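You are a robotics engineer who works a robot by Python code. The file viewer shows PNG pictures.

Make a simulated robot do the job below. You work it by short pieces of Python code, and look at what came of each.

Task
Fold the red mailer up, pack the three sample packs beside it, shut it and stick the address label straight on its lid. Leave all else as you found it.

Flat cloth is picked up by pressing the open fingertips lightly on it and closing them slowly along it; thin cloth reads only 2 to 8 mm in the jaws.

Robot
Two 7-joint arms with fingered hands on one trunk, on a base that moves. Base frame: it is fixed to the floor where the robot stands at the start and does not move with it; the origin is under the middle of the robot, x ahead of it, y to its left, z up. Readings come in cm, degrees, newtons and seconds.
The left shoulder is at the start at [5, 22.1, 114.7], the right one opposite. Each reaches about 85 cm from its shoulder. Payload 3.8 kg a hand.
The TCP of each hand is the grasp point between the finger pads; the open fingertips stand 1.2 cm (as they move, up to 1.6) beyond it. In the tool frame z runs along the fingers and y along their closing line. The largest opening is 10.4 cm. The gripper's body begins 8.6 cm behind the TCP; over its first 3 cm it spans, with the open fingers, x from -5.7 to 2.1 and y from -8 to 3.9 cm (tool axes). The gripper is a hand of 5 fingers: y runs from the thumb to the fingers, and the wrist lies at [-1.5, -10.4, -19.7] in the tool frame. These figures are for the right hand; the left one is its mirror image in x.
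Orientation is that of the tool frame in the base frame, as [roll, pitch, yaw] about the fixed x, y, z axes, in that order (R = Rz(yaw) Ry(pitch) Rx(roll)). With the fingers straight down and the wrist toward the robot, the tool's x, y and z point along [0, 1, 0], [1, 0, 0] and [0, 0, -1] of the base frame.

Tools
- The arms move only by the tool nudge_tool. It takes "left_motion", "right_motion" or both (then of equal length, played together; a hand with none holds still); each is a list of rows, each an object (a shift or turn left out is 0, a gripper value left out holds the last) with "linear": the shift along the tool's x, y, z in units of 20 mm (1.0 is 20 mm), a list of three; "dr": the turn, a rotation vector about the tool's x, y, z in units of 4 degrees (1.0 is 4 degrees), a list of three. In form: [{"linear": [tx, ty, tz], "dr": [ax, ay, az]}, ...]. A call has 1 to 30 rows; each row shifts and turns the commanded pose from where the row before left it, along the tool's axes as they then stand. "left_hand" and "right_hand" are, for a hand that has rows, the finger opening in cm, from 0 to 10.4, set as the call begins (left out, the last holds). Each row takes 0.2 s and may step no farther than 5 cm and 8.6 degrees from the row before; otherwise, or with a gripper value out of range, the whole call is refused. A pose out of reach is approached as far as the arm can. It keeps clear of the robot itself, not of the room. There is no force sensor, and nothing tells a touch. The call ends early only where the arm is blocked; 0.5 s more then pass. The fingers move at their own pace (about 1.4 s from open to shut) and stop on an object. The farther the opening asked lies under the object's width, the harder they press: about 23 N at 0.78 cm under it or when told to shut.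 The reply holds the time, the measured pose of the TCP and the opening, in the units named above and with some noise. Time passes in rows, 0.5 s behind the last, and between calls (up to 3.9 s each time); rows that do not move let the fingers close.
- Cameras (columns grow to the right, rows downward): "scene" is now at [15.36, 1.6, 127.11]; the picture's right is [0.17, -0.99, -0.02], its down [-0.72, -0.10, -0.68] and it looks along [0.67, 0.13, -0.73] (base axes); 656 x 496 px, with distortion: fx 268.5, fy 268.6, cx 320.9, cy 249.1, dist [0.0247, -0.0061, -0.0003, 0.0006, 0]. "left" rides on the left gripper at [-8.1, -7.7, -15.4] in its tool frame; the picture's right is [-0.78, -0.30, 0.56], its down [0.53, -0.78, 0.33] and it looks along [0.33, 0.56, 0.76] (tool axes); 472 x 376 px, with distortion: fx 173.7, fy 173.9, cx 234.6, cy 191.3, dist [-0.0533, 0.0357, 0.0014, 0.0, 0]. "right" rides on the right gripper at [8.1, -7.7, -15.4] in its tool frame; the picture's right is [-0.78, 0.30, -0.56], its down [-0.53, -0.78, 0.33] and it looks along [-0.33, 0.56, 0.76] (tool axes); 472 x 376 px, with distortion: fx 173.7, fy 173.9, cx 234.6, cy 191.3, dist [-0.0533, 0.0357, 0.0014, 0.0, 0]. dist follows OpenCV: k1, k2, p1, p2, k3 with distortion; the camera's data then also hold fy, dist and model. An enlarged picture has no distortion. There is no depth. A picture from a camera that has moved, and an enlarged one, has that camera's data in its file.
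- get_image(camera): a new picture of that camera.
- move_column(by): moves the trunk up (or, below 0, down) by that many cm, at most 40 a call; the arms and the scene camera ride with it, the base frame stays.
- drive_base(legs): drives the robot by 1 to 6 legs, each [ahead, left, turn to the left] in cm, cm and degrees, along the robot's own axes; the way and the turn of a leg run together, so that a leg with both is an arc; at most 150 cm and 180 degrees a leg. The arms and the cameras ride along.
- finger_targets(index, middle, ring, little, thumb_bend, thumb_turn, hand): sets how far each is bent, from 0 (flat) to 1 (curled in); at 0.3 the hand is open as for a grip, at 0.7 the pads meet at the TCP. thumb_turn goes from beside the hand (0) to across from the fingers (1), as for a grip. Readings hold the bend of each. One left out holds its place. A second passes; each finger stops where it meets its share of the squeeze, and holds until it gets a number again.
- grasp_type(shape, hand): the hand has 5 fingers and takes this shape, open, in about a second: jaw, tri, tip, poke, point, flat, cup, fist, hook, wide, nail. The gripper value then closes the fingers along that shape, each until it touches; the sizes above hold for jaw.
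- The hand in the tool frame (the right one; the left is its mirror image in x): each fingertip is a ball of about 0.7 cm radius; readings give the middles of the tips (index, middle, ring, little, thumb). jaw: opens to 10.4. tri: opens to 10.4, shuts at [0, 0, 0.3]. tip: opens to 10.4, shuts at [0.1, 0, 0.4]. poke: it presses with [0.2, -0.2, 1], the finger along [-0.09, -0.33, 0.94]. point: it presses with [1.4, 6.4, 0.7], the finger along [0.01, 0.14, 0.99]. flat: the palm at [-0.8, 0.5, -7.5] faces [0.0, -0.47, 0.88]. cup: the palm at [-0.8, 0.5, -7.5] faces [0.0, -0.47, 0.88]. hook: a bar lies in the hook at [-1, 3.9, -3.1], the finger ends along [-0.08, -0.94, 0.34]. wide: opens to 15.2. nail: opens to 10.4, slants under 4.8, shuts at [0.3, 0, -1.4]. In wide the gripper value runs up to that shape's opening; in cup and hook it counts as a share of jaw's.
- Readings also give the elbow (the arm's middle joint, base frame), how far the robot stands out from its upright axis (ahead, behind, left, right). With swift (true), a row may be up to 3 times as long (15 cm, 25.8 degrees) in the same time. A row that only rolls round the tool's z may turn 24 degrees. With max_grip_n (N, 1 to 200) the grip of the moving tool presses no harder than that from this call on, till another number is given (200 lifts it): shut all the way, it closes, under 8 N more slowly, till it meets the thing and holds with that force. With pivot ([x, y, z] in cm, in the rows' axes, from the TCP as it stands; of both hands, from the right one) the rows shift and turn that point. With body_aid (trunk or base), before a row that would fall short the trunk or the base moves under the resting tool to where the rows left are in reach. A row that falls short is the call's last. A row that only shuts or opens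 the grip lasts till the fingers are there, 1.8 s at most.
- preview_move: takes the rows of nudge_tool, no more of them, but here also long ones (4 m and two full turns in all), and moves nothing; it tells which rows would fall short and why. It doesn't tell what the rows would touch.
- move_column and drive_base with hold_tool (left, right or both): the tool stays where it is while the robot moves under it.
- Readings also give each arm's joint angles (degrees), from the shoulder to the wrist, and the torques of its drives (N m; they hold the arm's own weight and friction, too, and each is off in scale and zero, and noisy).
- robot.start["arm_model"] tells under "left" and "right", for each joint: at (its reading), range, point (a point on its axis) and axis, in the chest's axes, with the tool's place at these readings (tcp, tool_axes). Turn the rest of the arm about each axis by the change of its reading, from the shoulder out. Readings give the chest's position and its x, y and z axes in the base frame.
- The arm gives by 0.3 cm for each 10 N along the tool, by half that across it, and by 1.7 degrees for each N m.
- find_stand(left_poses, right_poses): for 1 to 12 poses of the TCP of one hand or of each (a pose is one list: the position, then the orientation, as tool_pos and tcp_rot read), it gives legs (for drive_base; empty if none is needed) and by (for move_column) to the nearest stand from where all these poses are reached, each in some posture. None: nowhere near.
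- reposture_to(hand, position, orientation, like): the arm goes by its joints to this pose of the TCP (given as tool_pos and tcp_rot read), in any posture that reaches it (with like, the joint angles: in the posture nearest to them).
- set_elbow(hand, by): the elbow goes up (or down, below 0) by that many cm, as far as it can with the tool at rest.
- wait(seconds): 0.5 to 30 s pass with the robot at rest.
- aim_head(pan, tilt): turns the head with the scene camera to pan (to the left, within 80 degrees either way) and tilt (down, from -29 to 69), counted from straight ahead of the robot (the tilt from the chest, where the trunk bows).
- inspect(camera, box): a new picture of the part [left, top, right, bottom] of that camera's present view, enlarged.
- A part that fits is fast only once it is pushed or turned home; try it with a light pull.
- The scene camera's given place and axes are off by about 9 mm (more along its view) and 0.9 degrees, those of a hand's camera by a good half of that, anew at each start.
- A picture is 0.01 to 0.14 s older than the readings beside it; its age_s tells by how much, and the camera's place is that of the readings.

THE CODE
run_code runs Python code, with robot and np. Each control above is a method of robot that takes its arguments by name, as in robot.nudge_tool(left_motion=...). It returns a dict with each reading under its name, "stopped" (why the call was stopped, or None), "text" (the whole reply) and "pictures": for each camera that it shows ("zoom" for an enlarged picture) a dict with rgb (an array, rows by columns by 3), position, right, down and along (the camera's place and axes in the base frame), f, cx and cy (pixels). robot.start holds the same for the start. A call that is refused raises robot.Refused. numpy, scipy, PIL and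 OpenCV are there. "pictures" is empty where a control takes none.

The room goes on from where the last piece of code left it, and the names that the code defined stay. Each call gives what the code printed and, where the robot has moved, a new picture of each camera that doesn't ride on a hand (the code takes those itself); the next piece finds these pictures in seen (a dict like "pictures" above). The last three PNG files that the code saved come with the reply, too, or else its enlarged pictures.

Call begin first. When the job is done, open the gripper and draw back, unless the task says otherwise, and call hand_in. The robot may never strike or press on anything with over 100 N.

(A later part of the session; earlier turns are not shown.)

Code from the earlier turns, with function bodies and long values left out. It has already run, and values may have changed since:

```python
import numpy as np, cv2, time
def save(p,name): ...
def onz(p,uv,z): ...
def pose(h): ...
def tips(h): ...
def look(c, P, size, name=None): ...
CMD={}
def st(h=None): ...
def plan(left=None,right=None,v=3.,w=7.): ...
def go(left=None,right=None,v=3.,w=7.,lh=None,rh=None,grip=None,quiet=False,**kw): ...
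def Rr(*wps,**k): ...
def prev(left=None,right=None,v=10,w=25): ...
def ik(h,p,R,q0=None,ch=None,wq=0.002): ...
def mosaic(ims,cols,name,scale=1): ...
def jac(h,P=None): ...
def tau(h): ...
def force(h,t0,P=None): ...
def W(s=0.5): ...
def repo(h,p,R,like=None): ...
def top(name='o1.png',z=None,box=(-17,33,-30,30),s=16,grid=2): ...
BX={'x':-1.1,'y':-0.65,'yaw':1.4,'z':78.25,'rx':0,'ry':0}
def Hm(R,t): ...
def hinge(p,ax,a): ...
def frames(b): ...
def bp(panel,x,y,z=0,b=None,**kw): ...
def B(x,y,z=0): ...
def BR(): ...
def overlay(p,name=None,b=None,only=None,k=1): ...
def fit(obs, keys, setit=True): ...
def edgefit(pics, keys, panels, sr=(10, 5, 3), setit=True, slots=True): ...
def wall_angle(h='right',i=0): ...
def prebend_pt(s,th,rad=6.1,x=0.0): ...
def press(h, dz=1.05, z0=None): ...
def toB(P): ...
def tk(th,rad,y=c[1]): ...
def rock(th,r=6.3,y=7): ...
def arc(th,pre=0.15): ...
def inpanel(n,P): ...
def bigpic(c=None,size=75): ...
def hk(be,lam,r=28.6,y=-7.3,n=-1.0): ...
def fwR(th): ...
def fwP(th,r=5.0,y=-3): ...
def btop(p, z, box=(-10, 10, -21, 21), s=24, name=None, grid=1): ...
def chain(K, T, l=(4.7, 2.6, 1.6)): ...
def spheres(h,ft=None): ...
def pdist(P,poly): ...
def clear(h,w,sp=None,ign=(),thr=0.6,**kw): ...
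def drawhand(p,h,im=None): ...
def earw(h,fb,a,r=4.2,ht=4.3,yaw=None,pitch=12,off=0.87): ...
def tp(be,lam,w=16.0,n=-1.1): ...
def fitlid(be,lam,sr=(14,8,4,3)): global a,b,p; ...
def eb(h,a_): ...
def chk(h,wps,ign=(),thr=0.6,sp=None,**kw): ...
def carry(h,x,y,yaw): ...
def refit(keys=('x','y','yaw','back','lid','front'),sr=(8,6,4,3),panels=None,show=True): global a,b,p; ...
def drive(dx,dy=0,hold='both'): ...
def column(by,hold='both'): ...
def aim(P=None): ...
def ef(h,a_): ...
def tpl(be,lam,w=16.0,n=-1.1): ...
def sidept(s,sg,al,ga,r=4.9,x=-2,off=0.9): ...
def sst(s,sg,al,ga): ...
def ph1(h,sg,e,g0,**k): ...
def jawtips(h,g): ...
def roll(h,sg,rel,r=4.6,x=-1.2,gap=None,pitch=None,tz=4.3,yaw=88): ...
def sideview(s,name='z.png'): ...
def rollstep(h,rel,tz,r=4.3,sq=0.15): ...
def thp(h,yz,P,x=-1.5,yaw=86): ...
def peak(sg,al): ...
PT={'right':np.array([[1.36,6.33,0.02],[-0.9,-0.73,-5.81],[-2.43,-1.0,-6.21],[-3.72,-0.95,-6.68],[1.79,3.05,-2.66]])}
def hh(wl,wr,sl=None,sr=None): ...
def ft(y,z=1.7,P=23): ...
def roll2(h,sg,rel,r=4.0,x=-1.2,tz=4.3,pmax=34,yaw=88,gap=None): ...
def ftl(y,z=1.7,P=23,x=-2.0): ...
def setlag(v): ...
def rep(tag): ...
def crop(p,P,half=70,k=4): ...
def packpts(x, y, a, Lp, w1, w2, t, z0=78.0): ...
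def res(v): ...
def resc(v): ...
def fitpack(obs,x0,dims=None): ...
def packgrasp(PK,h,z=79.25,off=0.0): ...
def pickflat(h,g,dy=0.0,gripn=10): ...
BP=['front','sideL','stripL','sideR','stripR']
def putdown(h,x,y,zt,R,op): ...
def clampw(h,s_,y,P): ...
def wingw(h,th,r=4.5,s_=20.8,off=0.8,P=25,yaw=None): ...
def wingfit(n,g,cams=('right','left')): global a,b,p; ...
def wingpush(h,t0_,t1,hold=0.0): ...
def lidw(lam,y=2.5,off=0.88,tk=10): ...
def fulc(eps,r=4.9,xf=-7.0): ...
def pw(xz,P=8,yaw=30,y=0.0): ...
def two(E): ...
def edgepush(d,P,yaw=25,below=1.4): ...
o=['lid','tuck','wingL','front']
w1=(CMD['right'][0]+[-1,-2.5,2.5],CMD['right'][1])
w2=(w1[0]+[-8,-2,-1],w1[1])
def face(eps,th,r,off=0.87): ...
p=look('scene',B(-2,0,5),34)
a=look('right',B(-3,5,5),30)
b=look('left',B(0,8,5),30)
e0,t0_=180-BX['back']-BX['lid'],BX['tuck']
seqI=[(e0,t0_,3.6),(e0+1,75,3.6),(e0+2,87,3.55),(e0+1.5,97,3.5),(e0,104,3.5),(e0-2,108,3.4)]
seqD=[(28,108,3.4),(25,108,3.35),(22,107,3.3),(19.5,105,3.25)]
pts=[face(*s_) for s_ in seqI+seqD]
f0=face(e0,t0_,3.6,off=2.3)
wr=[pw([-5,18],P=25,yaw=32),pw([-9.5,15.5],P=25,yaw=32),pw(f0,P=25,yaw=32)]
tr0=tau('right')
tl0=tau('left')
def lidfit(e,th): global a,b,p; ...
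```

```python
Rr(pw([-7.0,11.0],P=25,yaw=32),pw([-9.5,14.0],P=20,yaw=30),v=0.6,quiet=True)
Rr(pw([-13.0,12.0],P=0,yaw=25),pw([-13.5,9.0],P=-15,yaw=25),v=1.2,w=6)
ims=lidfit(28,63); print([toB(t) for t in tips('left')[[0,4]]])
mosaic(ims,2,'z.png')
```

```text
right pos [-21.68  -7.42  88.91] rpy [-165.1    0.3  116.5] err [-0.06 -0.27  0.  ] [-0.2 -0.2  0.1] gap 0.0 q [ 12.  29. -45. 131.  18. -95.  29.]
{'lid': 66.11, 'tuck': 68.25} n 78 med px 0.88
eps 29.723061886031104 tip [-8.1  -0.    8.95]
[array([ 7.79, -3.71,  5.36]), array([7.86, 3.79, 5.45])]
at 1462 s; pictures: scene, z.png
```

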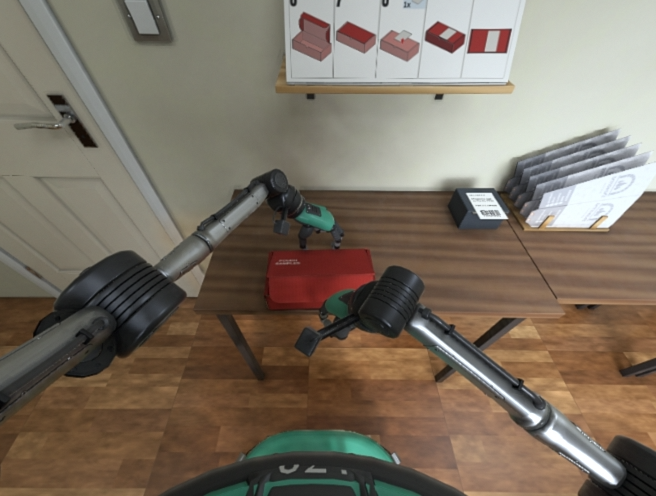

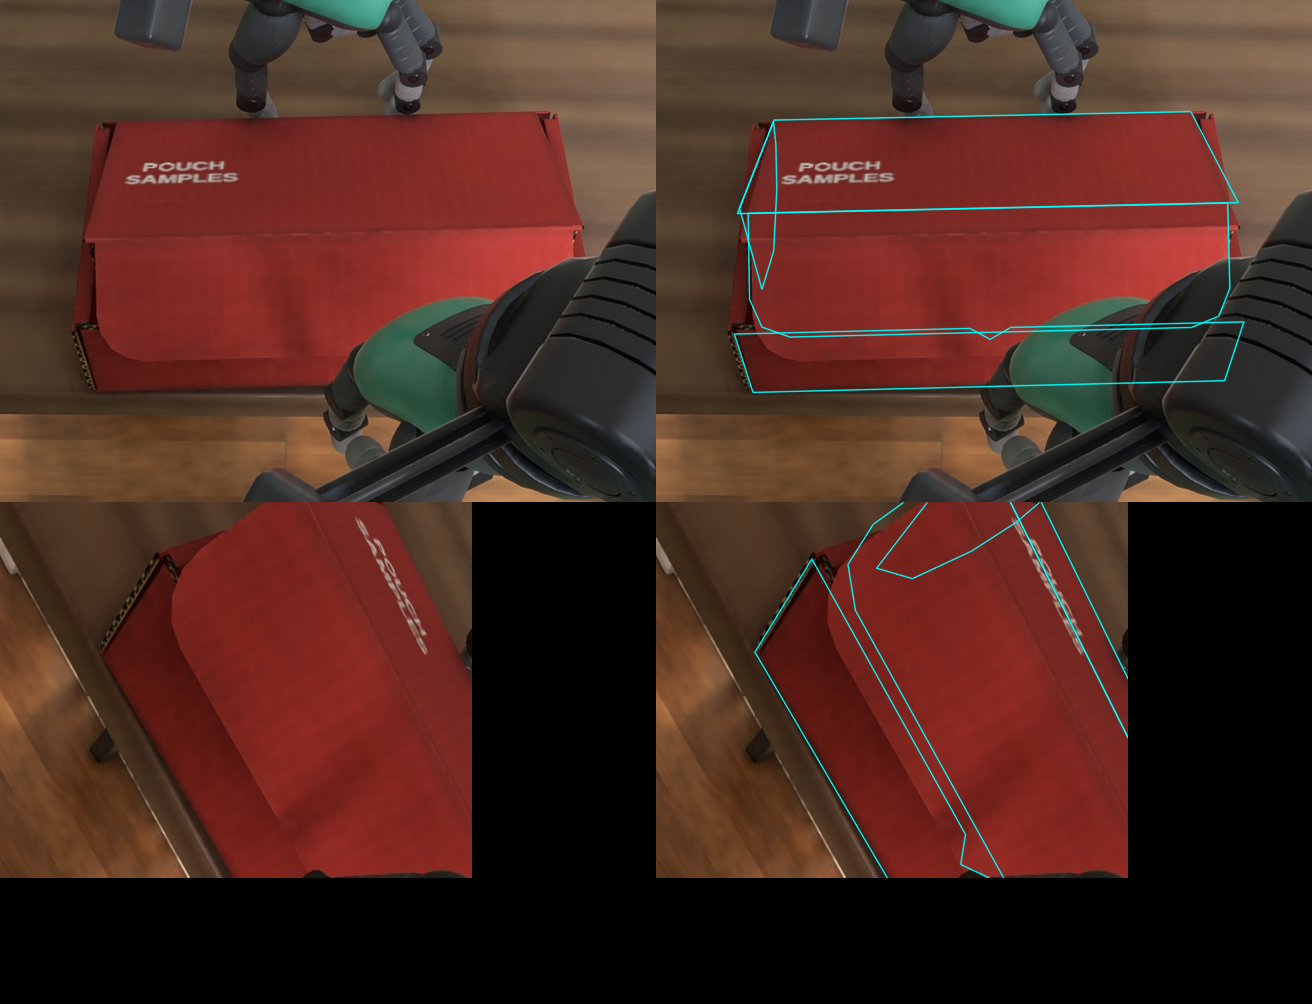

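```python
BX.update(back=86,lid=73,tuck=63)
fit([(p,(86,243),'lid',25.2,11.75),(p,(582,228),'lid',25.2,-11.75),(p,(137,359),'tuck',30.9,9.4),(p,(116,123),'lid',12.75,11.75),(p,(535,113),'lid',12.75,-11.75),(a,(187,147),'tuck',30.9,9.4)],['back','lid','tuck'])
edgefit([p,a],['lid','tuck'],['lid','tuck'],sr=(4,3))
print('eps',180-BX['back']-BX['lid'],'tip',toB(bp('tuck',30.9,0,0)),'hinge',toB(bp('lid',12.75,0,0)))
mosaic([overlay(p,only=o),overlay(a,only=o)],2,'z.png')
```

```text
{'back': np.float64(85.77), 'lid': np.float64(70.92), 'tuck': np.float64(77.27)} res cm [-0.13 -0.04 -0.08  0.15  0.13 -0.3   0.07 -0.07 -0.01  0.02 -0.38 -0.21]
{'lid': 67.2, 'tuck': 69.24} n 36 med px 1.51
eps 27.02572730792359 tip [-8.4  -0.    8.11] hinge [ 6.91 -0.    6.28]
at 1462 s; pictures: z.png
```

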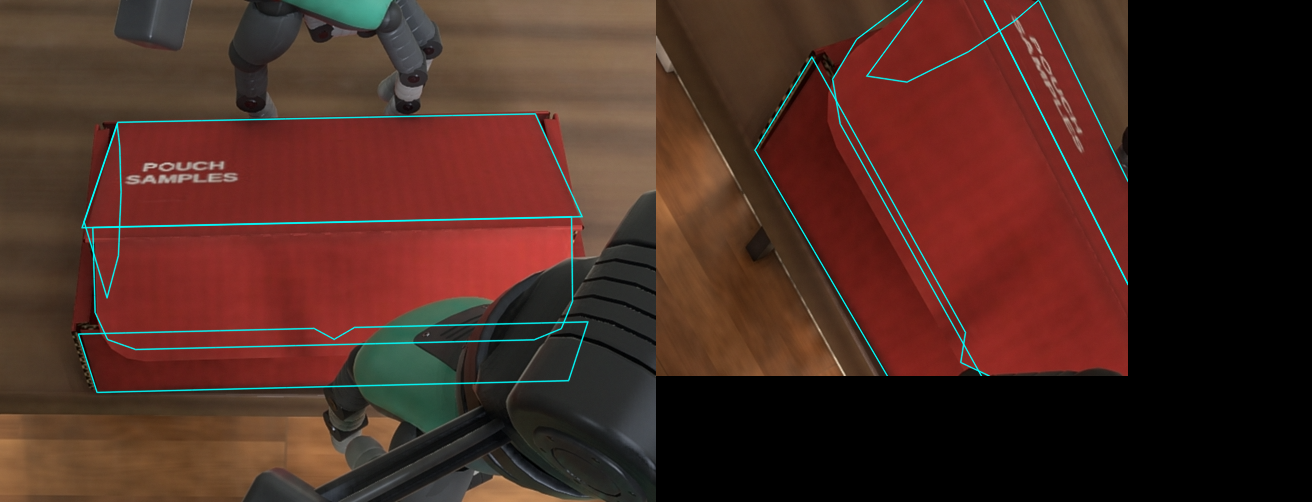

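```python
def xz(obs):
    A=[];bb=[]
    for p_,uv in obs:
        o_=toB(p_['position']); q=toB(onz(p_,uv,80.0)); d=(q-o_)[[0,2]]; n=np.array([-d[1],d[0]]); n/=np.linalg.norm(n); A.append(n); bb.append(n@o_[[0,2]])
    return np.linalg.lstsq(np.array(A),np.array(bb),rcond=None)[0]
print(toB(p['position']),toB(a['position']),toB(b['position']))
print('edge',xz([(p,(200,358)),(a,(240,245))]),'crease',xz([(p,(200,238)),(a,(400,170))]),'walltop',xz([(p,(85,330)),(a,(160,55))]))
save(b,'z.png')
```

```text
[-37.53   1.08  59.61] [-26.03   2.35  28.  ] [-0.73  6.89 21.45]
edge [-9.19  8.33] crease [-5.07 12.14] walltop [-6.44  6.42]
at 1462 s; pictures: z.png
```

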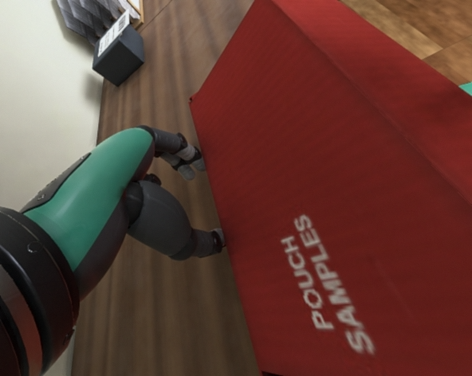

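```python
BX.update(back=85,lid=70,tuck=66)
path=[((-10.8,6.9),-14),((-9.6,6.9),-14),((-8.7,7.2),-16),((-7.8,7.6),-18),((-6.9,8.0),-21),((-6.0,8.3),-23),((-5.1,8.5),-24)]
prev(right=[pw(q,P=P_,yaw=25) for q,P_ in path])
Rr(pw(path[0][0],P=-14,yaw=25),v=1,quiet=True); tr0=tau('right'); tl0=tau('left')
for q,P_ in path[1:]:
    Rr(pw(q,P=P_,yaw=25),v=0.3,quiet=True); F=force('right',tr0,tips('right')[0]); print(q,F,toB(tips('right')[0]),force('left',tl0))
    if np.linalg.norm(F)>18: break
p=look('scene',B(-2,0,6),34); a=look('right',B(-4,7,9),20); a2=look('right',tips('right')[0]+[1,2,1],12)
BX.update(back=84,lid=96-44,tuck=105)
mosaic([overlay(p,only=o),overlay(a,only=o),a2],2,'z.png')
```

```text
every row is in reach
right fingertips at the last pose, as now bent (base frame): [[42.3, 17.7, 86.7], [41.2, 13.1, 94.9], [42.3, 12.0, 95.4], [43.3, 11.4, 95.8], [40.7, 16.7, 90.5]]
(-9.6, 6.9) [ 0.42  0.38 -0.08] [-9.67 -0.21  7.02] [ 0.15  0.02 -0.19]
(-8.7, 7.2) [ 2.78  1.06 -0.21] [-8.86 -0.16  7.21] [-0.87 -0.49 -0.23]
(-7.8, 7.6) [4.15 0.6  0.17] [-7.89 -0.    7.44] [-2.19  0.26 -0.06]
(-6.9, 8.0) [ 4.79 -0.2   0.64] [-7.08 -0.13  8.04] [-2.95  0.08 -0.12]
(-6.0, 8.3) [ 4.37 -0.21  2.15] [-5.88 -0.23  8.19] [-3.57 -0.07  0.03]
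(-5.1, 8.5) [ 5.   -0.24  2.14] [-5.34 -0.23  8.72] [-4.04  0.35  0.54]
at 1471 s; pictures: scene, z.png
```

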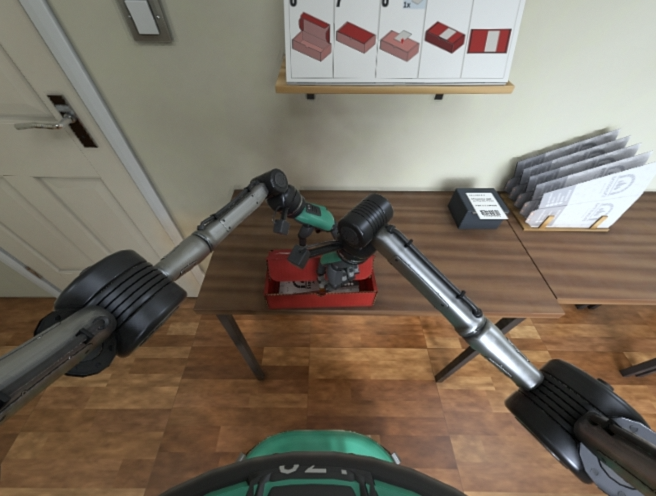

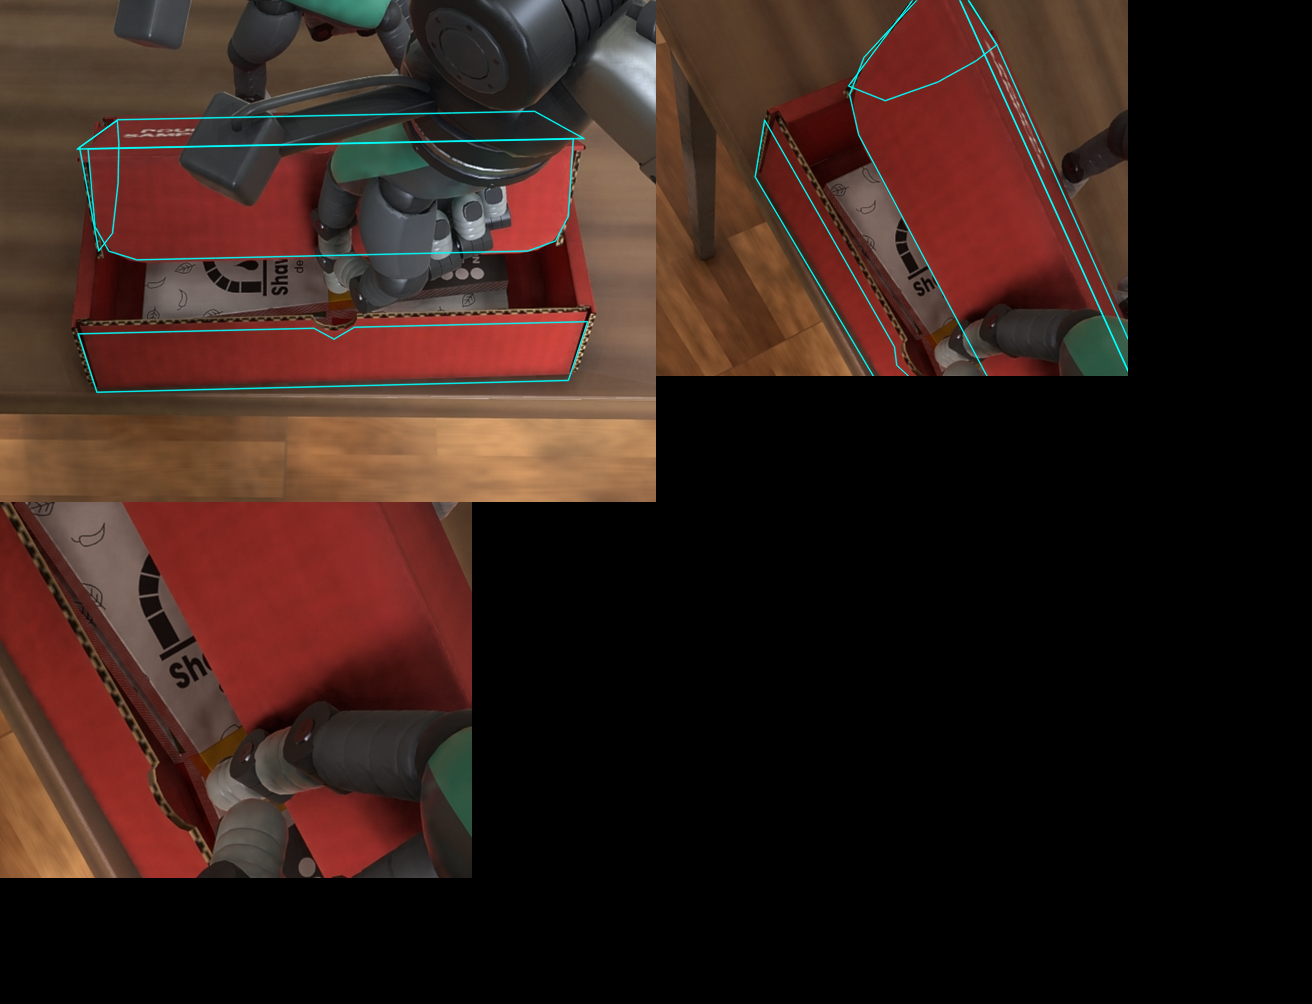

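```python
W(2)
Rr(pw((-6.2,9.2),P=-24,yaw=25),pw((-7.4,9.7),P=-24,yaw=25),pw((-8.6,10.1),P=-24,yaw=25),pw((-11,10.5),P=-20,yaw=25),v=0.5,quiet=True)
Rr(pw([-13.5,11.0],P=25,yaw=32),v=1.2,w=6,quiet=True)
p=look('scene',B(-2,0,6),34); a=look('right',B(-5,7,8),20); b=look('left',B(-3,8,8),24)
BX.update(back=85,lid=95-36,tuck=74)
mosaic([p,overlay(p,only=o),a,overlay(a,only=o)],2,'z.png'); print(toB(a['position']))
```

```text
[-34.3   -4.47  19.01]
at 1479 s; pictures: scene, z.png
```

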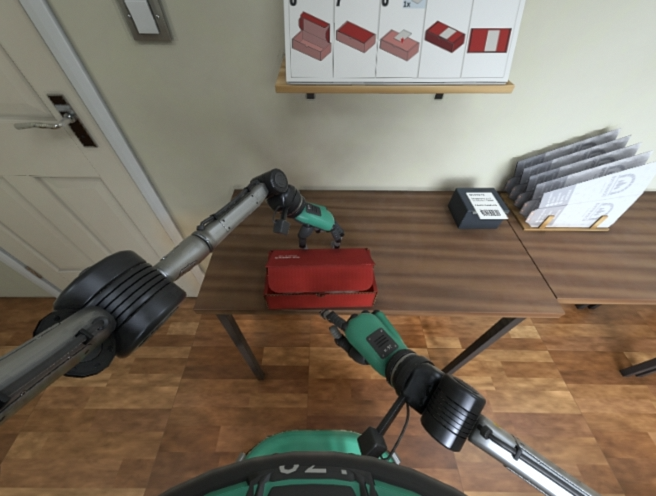

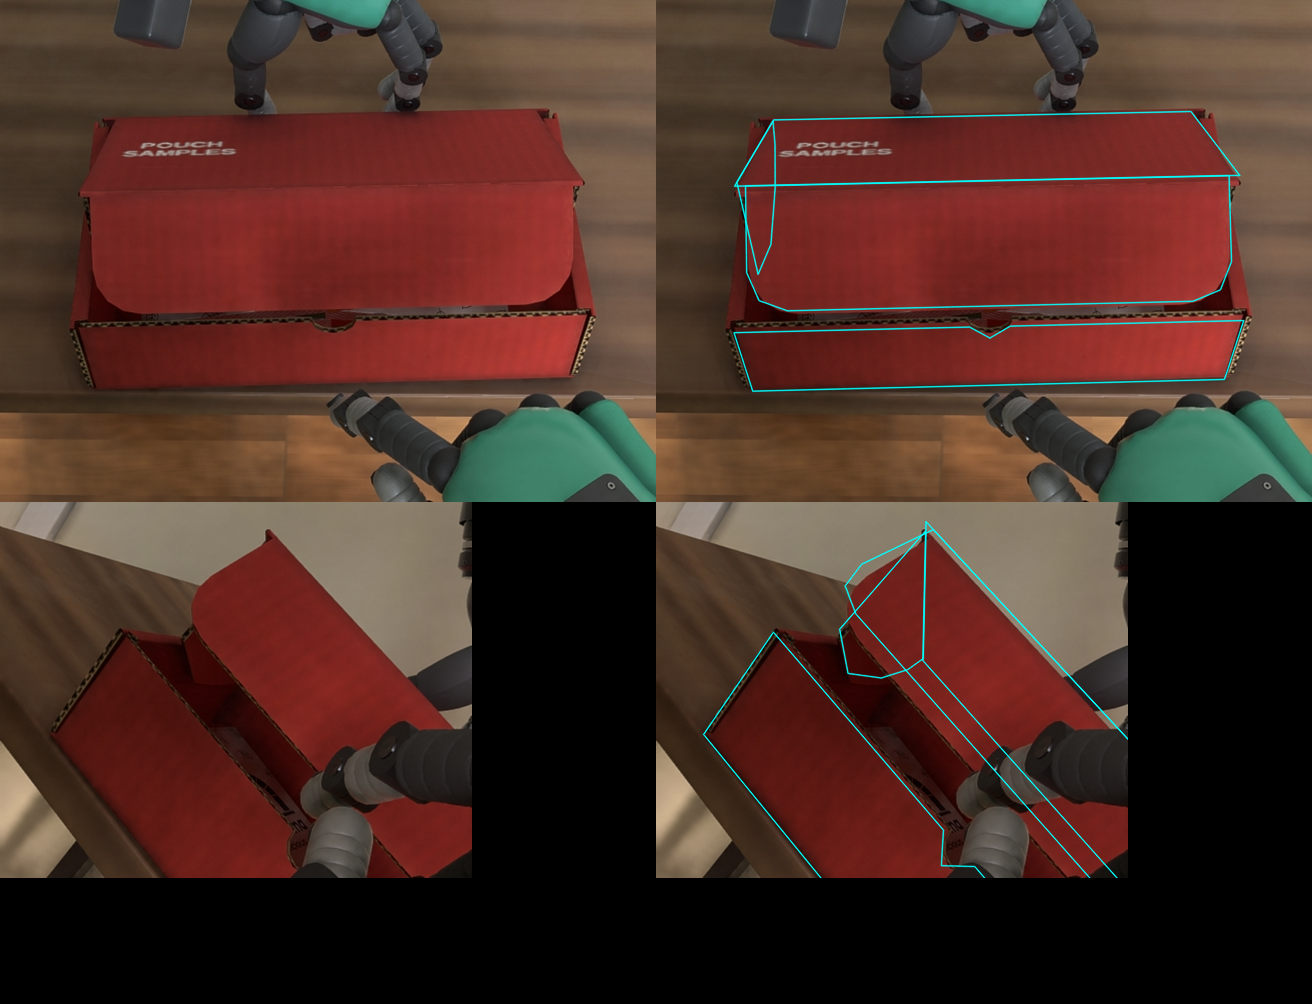

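```python
Ee=xz([(p,(200,312)),(a,(262,215))]); Cc=xz([(p,(200,193)),(a,(380,153))]); Ww=xz([(p,(200,323)),(a,(210,227))])
print(Ee,Cc,Ww,np.linalg.norm(Ee-Cc),[toB(t) for t in tips('left')[[0,4]]])
psi=np.degrees(np.arctan2(Cc[1]-Ee[1],Cc[0]-Ee[0])); eps=np.degrees(np.arcsin((Cc[1]-6.45)/12.5)); print(psi,eps,psi+eps, Cc[0]+12.5*np.cos(np.radians(eps)))
```

```text
[-7.18  8.96] [-3.38 13.24] [-6.34  6.54] 5.721541200648009 [array([ 7.9, -3.8,  5.3]), array([7.84, 3.74, 5.35])]
48.429802019453035 32.91195158487506 81.34175360432809 7.110305408507994
at 1479 s; pictures: none, as the robot has not moved
```

```python
def face2(eps,th,r,off=0.87,H=(7.1,6.3)):
    e=np.radians(eps); ps=np.radians(th-eps); C=np.array(H)+12.45*np.array([-np.cos(e),np.sin(e)])
    return C+r*np.array([-np.cos(ps),-np.sin(ps)])+off*np.array([-np.sin(ps),np.cos(ps)])
seqI=[(33,80,3.9),(32.5,87,3.9),(32,94,3.9),(31,101,3.9),(30,107,3.9),(28.5,110,3.9)]
pts=[face2(*s_) for s_ in seqI]; print(np.round(pts,2).tolist())
assert all(-9<q[0]<-4.3 and 6.0<q[1]<13.5 for q in pts)
Y0=-0.1
Rr(pw(face2(33,80,3.9,off=2.2),P=25,yaw=32,y=Y0),v=1,quiet=True); tr0=tau('right'); tl0=tau('left')
for q in pts:
    Rr(pw(q,P=25,yaw=32,y=Y0),v=0.3,quiet=True); F=force('right',tr0,tips('right')[0]); print(np.round(q,2),F,toB(tips('right')[0]),force('left',tl0))
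    if np.linalg.norm(F)>18: break
p=look('scene',B(-2,0,6),34); a=look('right',B(-5,7,8),20)
BX.update(back=84,lid=96-29,tuck=104)
mosaic([p,overlay(p,only=o),a,overlay(a,only=o)],2,'z.png')
```

```text
[[-6.64, 10.82], [-6.37, 10.32], [-6.06, 9.86], [-5.72, 9.34], [-5.41, 8.92], [-5.28, 8.51]]
[-6.64 10.82] [ 3.92  2.53 -2.15] [-6.86 -0.31 10.74] [-0.07  0.28  0.59]
[-6.37 10.32] [ 1.98  0.19 -0.88] [-6.55 -0.26 10.27] [-0.33  0.09  0.46]
[-6.06  9.86] [ 3.48  0.54 -0.9 ] [-6.24 -0.18  9.73] [-1.03 -0.45 -0.12]
[-5.72  9.34] [ 5.89  2.25 -2.77] [-6.08 -0.24  9.34] [-2.37  0.15  0.89]
[-5.41  8.92] [ 6.67  1.05 -2.21] [-5.64 -0.21  8.97] [-2.91  0.15  0.37]
[-5.28  8.51] [ 8.54  3.78 -3.43] [-5.79 -0.35  8.48] [-3.04  0.27  0.36]
at 1487 s; pictures: scene, z.png
```

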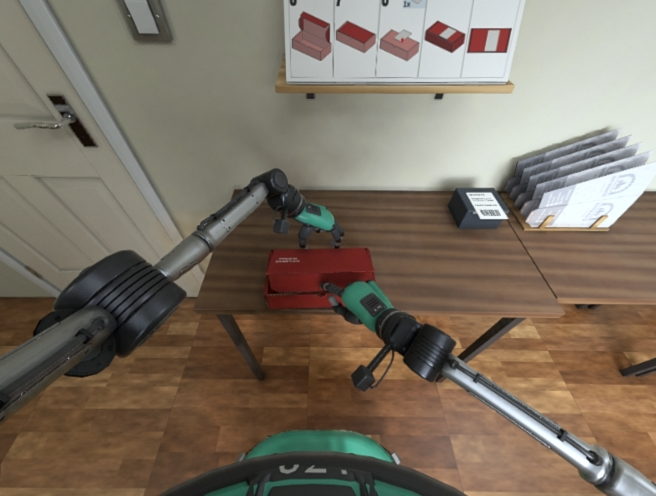

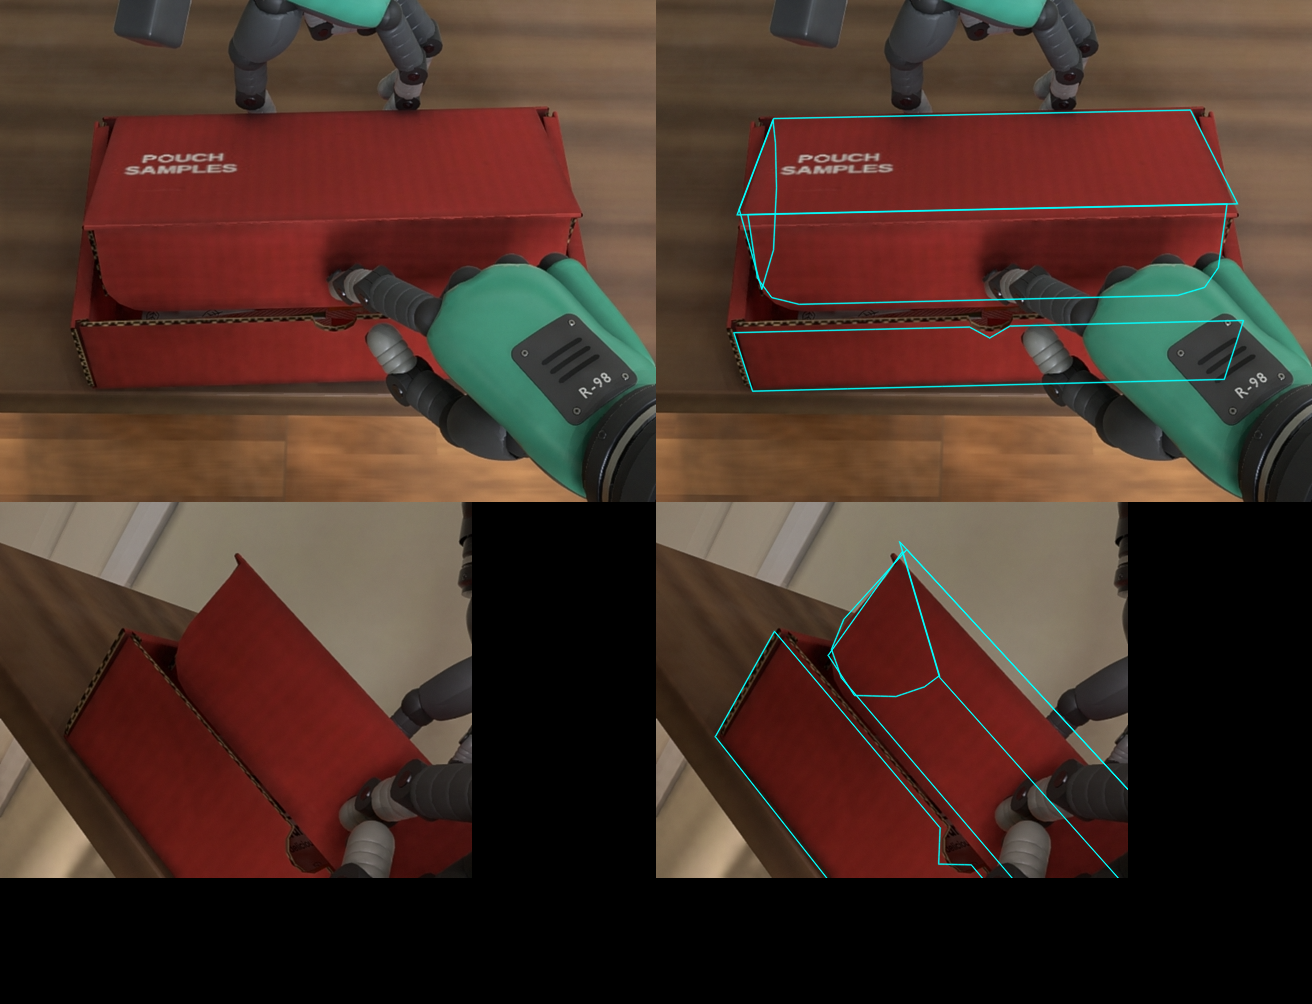

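```python
import inspect as _i
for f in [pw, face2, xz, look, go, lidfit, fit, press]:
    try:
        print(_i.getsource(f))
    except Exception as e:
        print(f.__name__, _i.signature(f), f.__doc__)
print(BX)
print(st())
print(o)
```

```text
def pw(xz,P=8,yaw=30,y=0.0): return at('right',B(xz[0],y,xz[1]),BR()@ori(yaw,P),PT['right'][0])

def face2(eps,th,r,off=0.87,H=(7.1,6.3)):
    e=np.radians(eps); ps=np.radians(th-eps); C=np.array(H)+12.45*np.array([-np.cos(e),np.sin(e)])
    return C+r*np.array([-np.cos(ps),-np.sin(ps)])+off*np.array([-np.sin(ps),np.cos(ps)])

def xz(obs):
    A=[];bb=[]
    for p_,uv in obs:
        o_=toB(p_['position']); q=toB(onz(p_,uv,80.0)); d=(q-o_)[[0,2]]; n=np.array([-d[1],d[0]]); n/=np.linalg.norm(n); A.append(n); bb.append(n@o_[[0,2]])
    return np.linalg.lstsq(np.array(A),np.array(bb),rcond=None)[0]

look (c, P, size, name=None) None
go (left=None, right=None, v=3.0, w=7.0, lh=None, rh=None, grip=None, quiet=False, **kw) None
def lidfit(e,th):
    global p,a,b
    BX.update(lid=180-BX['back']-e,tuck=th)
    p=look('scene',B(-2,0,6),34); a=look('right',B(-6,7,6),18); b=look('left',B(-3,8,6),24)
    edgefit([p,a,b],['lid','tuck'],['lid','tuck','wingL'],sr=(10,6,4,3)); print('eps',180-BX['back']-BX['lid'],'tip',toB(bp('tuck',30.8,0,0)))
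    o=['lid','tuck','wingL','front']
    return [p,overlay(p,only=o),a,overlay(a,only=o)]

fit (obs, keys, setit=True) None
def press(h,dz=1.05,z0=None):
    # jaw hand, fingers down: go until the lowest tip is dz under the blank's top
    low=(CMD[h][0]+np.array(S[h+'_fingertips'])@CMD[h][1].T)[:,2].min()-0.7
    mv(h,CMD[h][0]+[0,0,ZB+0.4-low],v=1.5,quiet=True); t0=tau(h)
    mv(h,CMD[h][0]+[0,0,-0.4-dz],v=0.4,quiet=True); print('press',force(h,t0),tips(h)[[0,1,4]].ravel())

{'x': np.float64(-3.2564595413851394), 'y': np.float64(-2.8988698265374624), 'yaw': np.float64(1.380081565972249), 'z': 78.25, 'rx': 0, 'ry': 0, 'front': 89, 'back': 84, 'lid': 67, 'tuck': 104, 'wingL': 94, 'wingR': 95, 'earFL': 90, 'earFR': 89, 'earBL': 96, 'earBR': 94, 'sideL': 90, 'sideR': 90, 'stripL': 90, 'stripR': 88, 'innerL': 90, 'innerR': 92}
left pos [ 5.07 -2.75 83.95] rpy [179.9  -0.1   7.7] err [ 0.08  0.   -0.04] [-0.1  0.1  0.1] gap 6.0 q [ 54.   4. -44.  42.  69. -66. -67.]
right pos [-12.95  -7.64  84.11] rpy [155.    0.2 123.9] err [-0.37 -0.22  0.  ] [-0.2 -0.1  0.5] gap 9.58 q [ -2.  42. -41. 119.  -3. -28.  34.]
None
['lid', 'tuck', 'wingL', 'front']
at 1487 s; pictures: none, as the robot has not moved
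```

```python
p=look('scene',B(-2,0,6),34); a=look('right',B(-6,7,6),18); b=look('left',B(-3,8,6),24)
import inspect as _i
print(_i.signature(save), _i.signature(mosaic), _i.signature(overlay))
from PIL import Image
Image.fromarray(p['rgb']).save('/tmp/p.png');Image.fromarray(a['rgb']).save('/tmp/a.png');Image.fromarray(b['rgb']).save('/tmp/b.png')
print(toB(tips('right')[0]))
```

```text
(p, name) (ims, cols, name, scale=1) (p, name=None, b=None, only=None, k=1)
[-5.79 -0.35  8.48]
at 1487 s; pictures: p.png, a.png, b.png
```

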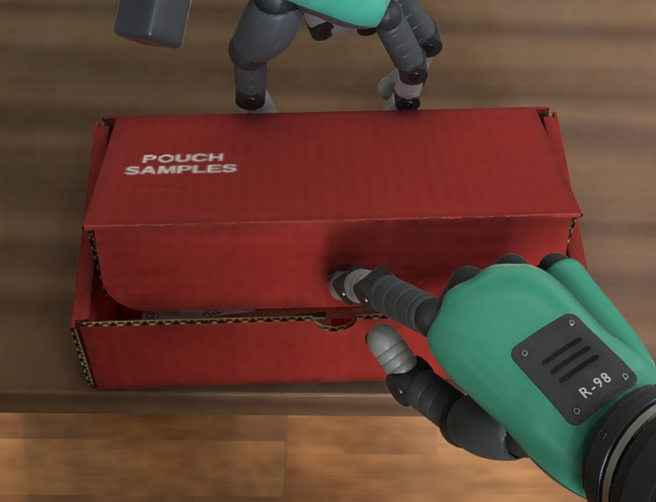

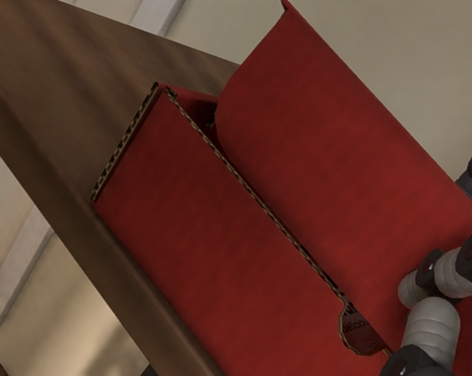

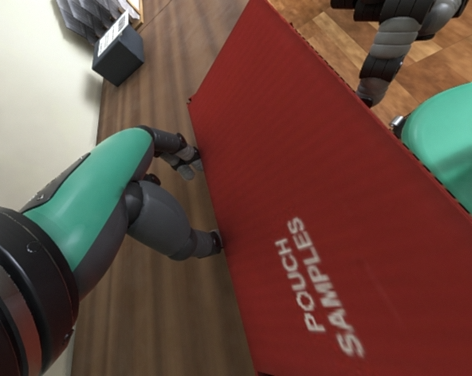

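```python
for e,t in [(26,102),(25,110),(22,109),(19,107),(17,105)]:
    print(e,t,face2(e,t,3.9), face2(e,t,5.8,off=0))
print(toB(CMD['right'][0]+CMD['right'][1]@PT['right'][0]))
print(toB(tips('right')))
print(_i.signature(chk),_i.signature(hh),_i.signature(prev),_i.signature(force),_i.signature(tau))
print(BP if len(str(BP))<1500 else '')
```

```text
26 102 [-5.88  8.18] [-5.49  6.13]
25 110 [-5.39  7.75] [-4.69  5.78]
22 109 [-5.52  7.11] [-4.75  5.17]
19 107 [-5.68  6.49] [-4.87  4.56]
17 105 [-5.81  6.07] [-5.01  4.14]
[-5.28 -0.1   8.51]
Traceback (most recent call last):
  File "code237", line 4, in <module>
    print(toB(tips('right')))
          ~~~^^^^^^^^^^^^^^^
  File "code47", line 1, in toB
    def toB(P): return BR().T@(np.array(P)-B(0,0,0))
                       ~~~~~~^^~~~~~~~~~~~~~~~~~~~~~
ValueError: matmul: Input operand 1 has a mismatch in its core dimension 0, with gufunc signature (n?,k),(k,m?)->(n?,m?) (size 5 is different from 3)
at 1487 s; pictures: none, as the robot has not moved
```

```python
t0=tau('right')
try:
    go(right=[pw((-5.25,7.8),P=25,yaw=32,y=Y0),pw((-5.35,7.2),P=25,yaw=32,y=Y0)],v=0.8)
except Exception as e: print('stop',e)
print(force('right',t0), toB(tips('right')[0]), toB(tips('right')[4]))
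p=look('scene',B(-2,0,6),34); a=look('right',B(-6,7,6),18)
Image.fromarray(p['rgb']).save('/tmp/p.png');Image.fromarray(a['rgb']).save('/tmp/a.png')
```

```text
right pos [-12.79  -7.61  82.77] rpy [154.9   0.1 123.8] err [-0.14 -0.19 -0.02] [-0.  -0.1  0.4] gap 9.58 q [ -3.  40. -41. 117.  -4. -26.  33.]
[-0.64  0.17  0.99] [-5.69 -0.31  7.13] [-9.23 -2.02  8.26]
at 1488 s; pictures: scene, p.png, a.png
```

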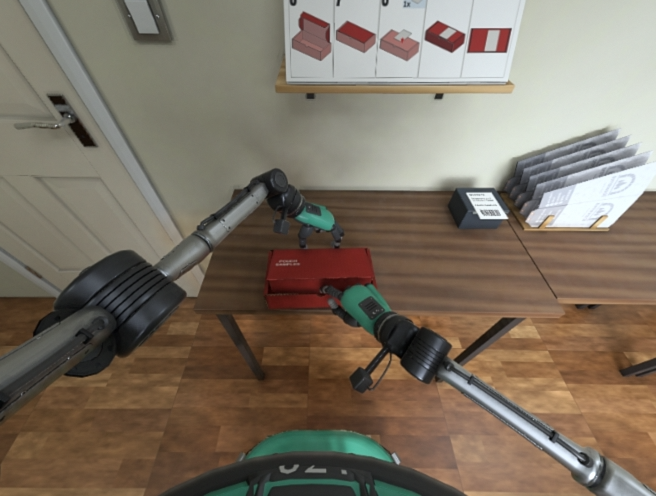

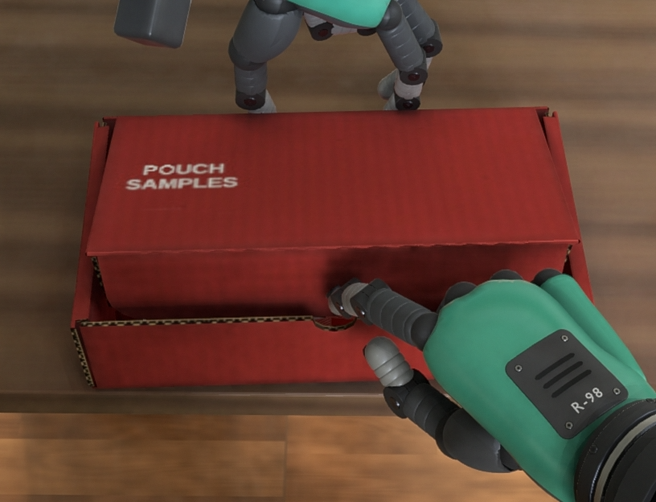

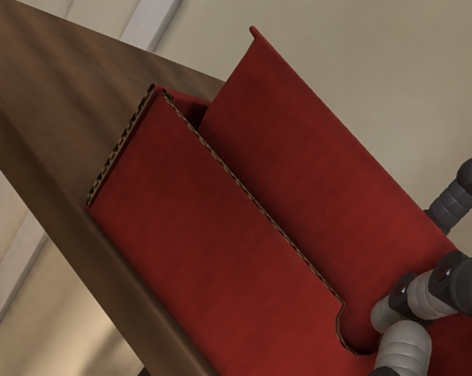

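```python
t0=tau('right')
try:
    go(right=[pw((-5.5,6.65),P=25,yaw=32,y=Y0)],v=0.8)
except Exception as e: print('stop',e)
print(force('right',t0), toB(tips('right')[0]), toB(tips('right')[4]))
p=look('scene',B(-2,0,6),34); a=look('right',B(-6,7,6),18)
Image.fromarray(p['rgb']).save('/tmp/p.png');Image.fromarray(a['rgb']).save('/tmp/a.png')
```

```text
right pos [-13.04  -7.53  82.22] rpy [155.    0.2 123.6] err [-0.23 -0.1  -0.02] [-0.2 -0.1  0.2] gap 0.01 q [ -4.  40. -41. 116.  -5. -25.  33.]
[-1.48  0.09  0.14] [-5.78 -0.24  6.7 ] [-9.46 -1.92  7.7 ]
at 1488 s; pictures: scene, p.png, a.png
```

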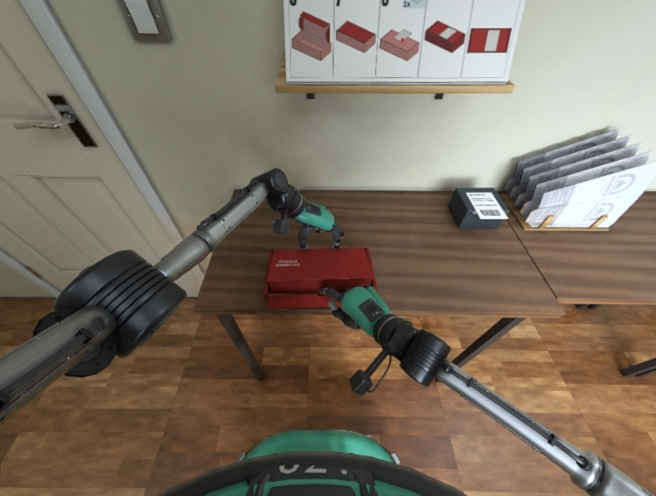

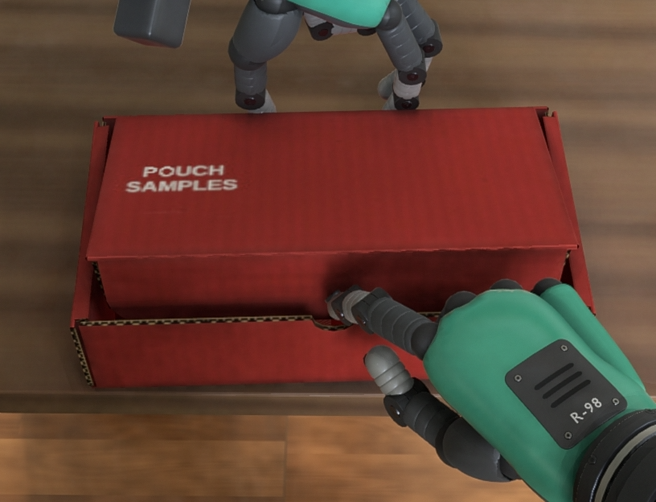

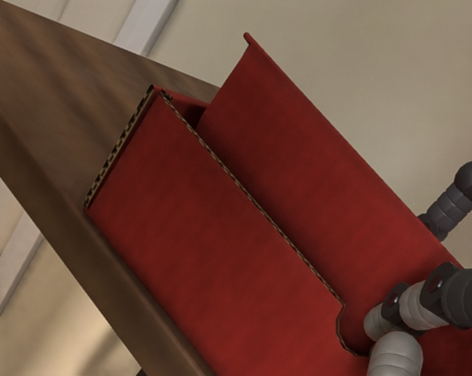

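```python
t0=tau('right')
try:
    go(right=[pw((-6.3,6.65),P=25,yaw=32,y=Y0)],v=0.5)
except Exception as e: print('stop',e)
print(force('right',t0), toB(tips('right')[0]), toB(tips('right')[4]))
p=look('scene',B(-2,0,6),34); a=look('right',B(-6,7,6),18)
Image.fromarray(p['rgb']).save('/tmp/p.png');Image.fromarray(a['rgb']).save('/tmp/a.png')
```

```text
right pos [-13.61  -7.69  82.02] rpy [154.8   0.1 123.6] err [-0.01 -0.24 -0.22] [ 0.  -0.2  0.2] gap 0.01 q [ -6.  40. -40. 117.  -6. -25.  34.]
[-4.11 -2.12  1.76] [-6.34 -0.26  6.45] [-10.05  -2.08   7.51]
at 1489 s; pictures: scene, p.png, a.png
```

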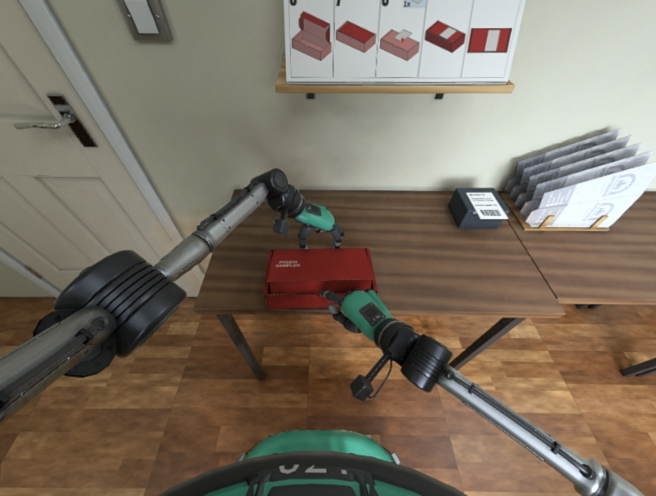

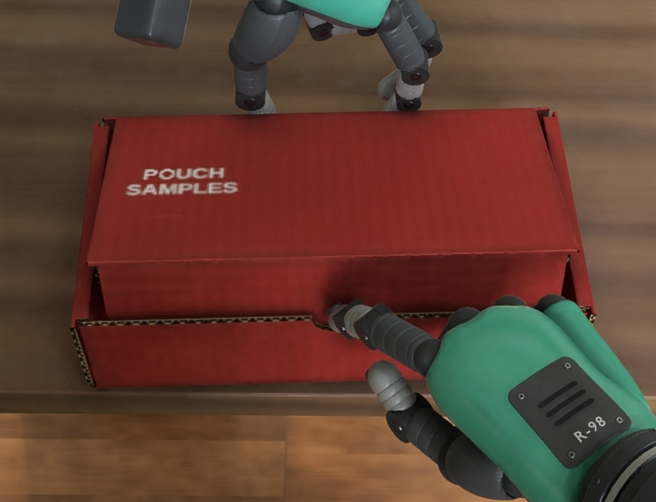

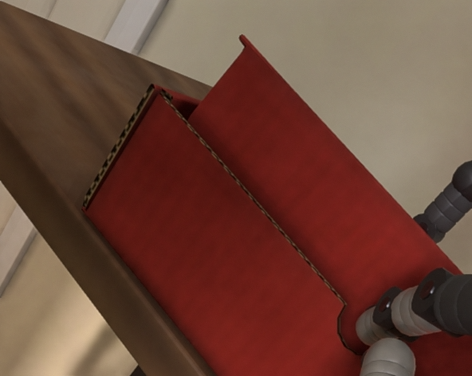

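```python
t0=tau('right')
try:
    go(right=[pw((-6.8,6.85),P=25,yaw=32,y=Y0),pw((-7.4,7.1),P=25,yaw=32,y=Y0)],v=0.5)
except Exception as e: print('stop',e)
print(force('right',t0), toB(tips('right')[0]), toB(tips('right')[4]))
p=look('scene',B(-2,0,6),34); a=look('right',B(-6,7,6),18)
Image.fromarray(p['rgb']).save('/tmp/p.png');Image.fromarray(a['rgb']).save('/tmp/a.png')
```

```text
right pos [-14.92  -7.74  82.38] rpy [154.9   0.2 123.5] err [-0.22 -0.27 -0.31] [-0.1 -0.2  0.1] gap 0.01 q [ -8.  40. -39. 119.  -7. -26.  34.]
[-1.84 -0.33  0.95] [-7.64 -0.28  6.8 ] [-11.35  -2.09   7.87]
at 1491 s; pictures: scene, p.png, a.png
```

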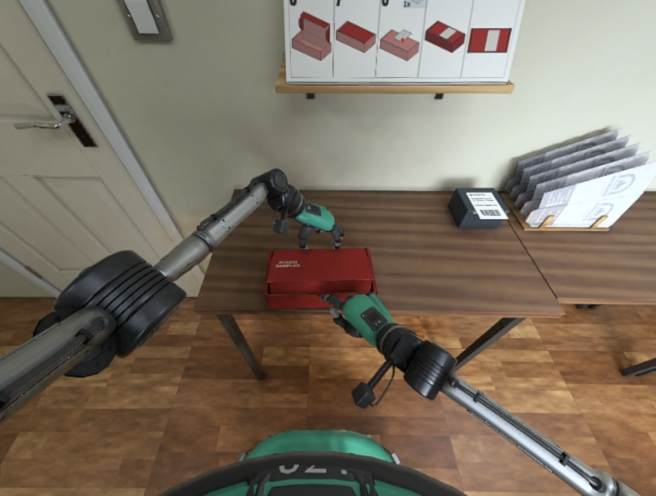

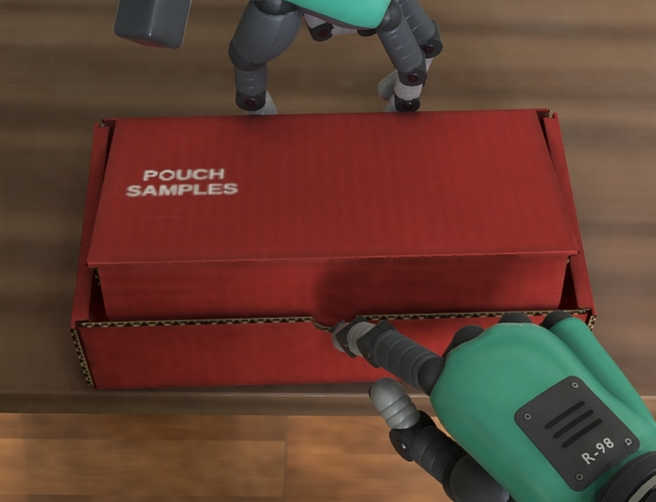

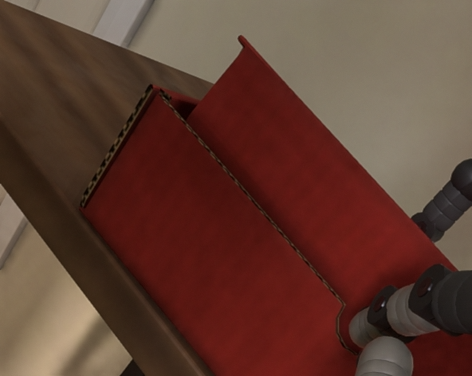

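```python
BX.update(lid=180-BX['back']-18,tuck=97)
wps=[pw((-7.8,9),P=25,yaw=32,y=Y0),pw((-7.6,12.3),P=25,yaw=32,y=Y0),pw((-3.3,12.0),P=25,yaw=32,y=Y0),pw((-3.3,10.5),P=25,yaw=32,y=Y0),pw((-3.7,8.8),P=25,yaw=32,y=Y0),pw((-3.9,7.2),P=25,yaw=32,y=Y0)]
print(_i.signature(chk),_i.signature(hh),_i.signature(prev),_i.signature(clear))
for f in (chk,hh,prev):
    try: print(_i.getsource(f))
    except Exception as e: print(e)
```

```text
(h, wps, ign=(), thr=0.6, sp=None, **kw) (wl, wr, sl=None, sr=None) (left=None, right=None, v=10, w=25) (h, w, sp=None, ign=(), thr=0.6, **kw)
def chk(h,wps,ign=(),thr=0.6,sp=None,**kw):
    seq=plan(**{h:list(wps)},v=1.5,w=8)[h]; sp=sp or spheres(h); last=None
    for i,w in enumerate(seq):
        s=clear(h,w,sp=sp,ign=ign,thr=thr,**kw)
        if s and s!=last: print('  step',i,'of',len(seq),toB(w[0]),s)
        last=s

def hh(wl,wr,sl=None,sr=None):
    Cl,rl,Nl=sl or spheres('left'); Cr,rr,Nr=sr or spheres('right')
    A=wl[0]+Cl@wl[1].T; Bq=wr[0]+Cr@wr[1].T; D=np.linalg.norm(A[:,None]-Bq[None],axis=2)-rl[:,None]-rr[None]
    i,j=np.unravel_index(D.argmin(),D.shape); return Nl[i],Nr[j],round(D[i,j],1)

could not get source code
at 1491 s; pictures: none, as the robot has not moved
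```

```python
chk('right',wps[:3])
print('--'); BX.update(lid=180-BX['back']-0,tuck=90); print(clear('right',wps[-1],thr=1.0)); BX.update(lid=180-BX['back']-18,tuck=97)
for w in wps: print(hh(CMD['left'],w), toB(w[0]))
print(prev(right=wps))
```

```text
--
index3/lid 0.1 index3/tuck 0.9
('cam', 'index2', np.float64(13.0)) [-11.95  -4.3    6.34]
('cam', 'index3', np.float64(10.6)) [-11.75  -4.3    9.64]
('palm', 'index3', np.float64(8.8)) [-7.45 -4.3   9.34]
('thumb1', 'index3', np.float64(9.2)) [-7.45 -4.3   7.84]
('thumb1', 'index3', np.float64(10.0)) [-7.85 -4.3   6.14]
('thumb2', 'index3', np.float64(10.6)) [-8.05 -4.3   4.54]
every row is in reach
right fingertips at the last pose, as now bent (base frame): [[43.4, 18.0, 85.4], [40.2, 9.4, 87.7], [41.2, 8.2, 88.0], [42.1, 7.4, 88.4], [40.7, 14.9, 86.5]]
None
at 1491 s; pictures: scene
```

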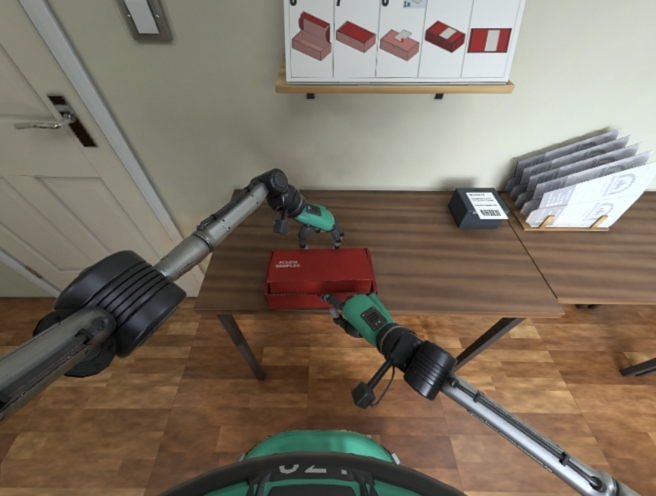

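```python
go(right=wps[:3],v=2.5,quiet=True)
t0=tau('right')
try:
    go(right=wps[3:5],v=1.0)
except Exception as e: print('stop',e)
print(force('right',t0), toB(tips('right')[0]), toB(tips('right')[4]))
p=look('scene',B(-2,0,6),34); a=look('right',B(-6,7,6),22)
Image.fromarray(p['rgb']).save('/tmp/p.png');Image.fromarray(a['rgb']).save('/tmp/a.png')
```

```text
right pos [-11.02  -7.51  84.31] rpy [154.8   0.1 123.6] err [-0.02 -0.13 -0.08] [ 0.  -0.2  0.2] gap 0.01 q [  1.  41. -41. 117.   0. -28.  32.]
[-0.51  0.29 -1.06] [-3.74 -0.15  8.74] [-7.46 -1.96  9.8 ]
at 1493 s; pictures: scene, p.png, a.png
```

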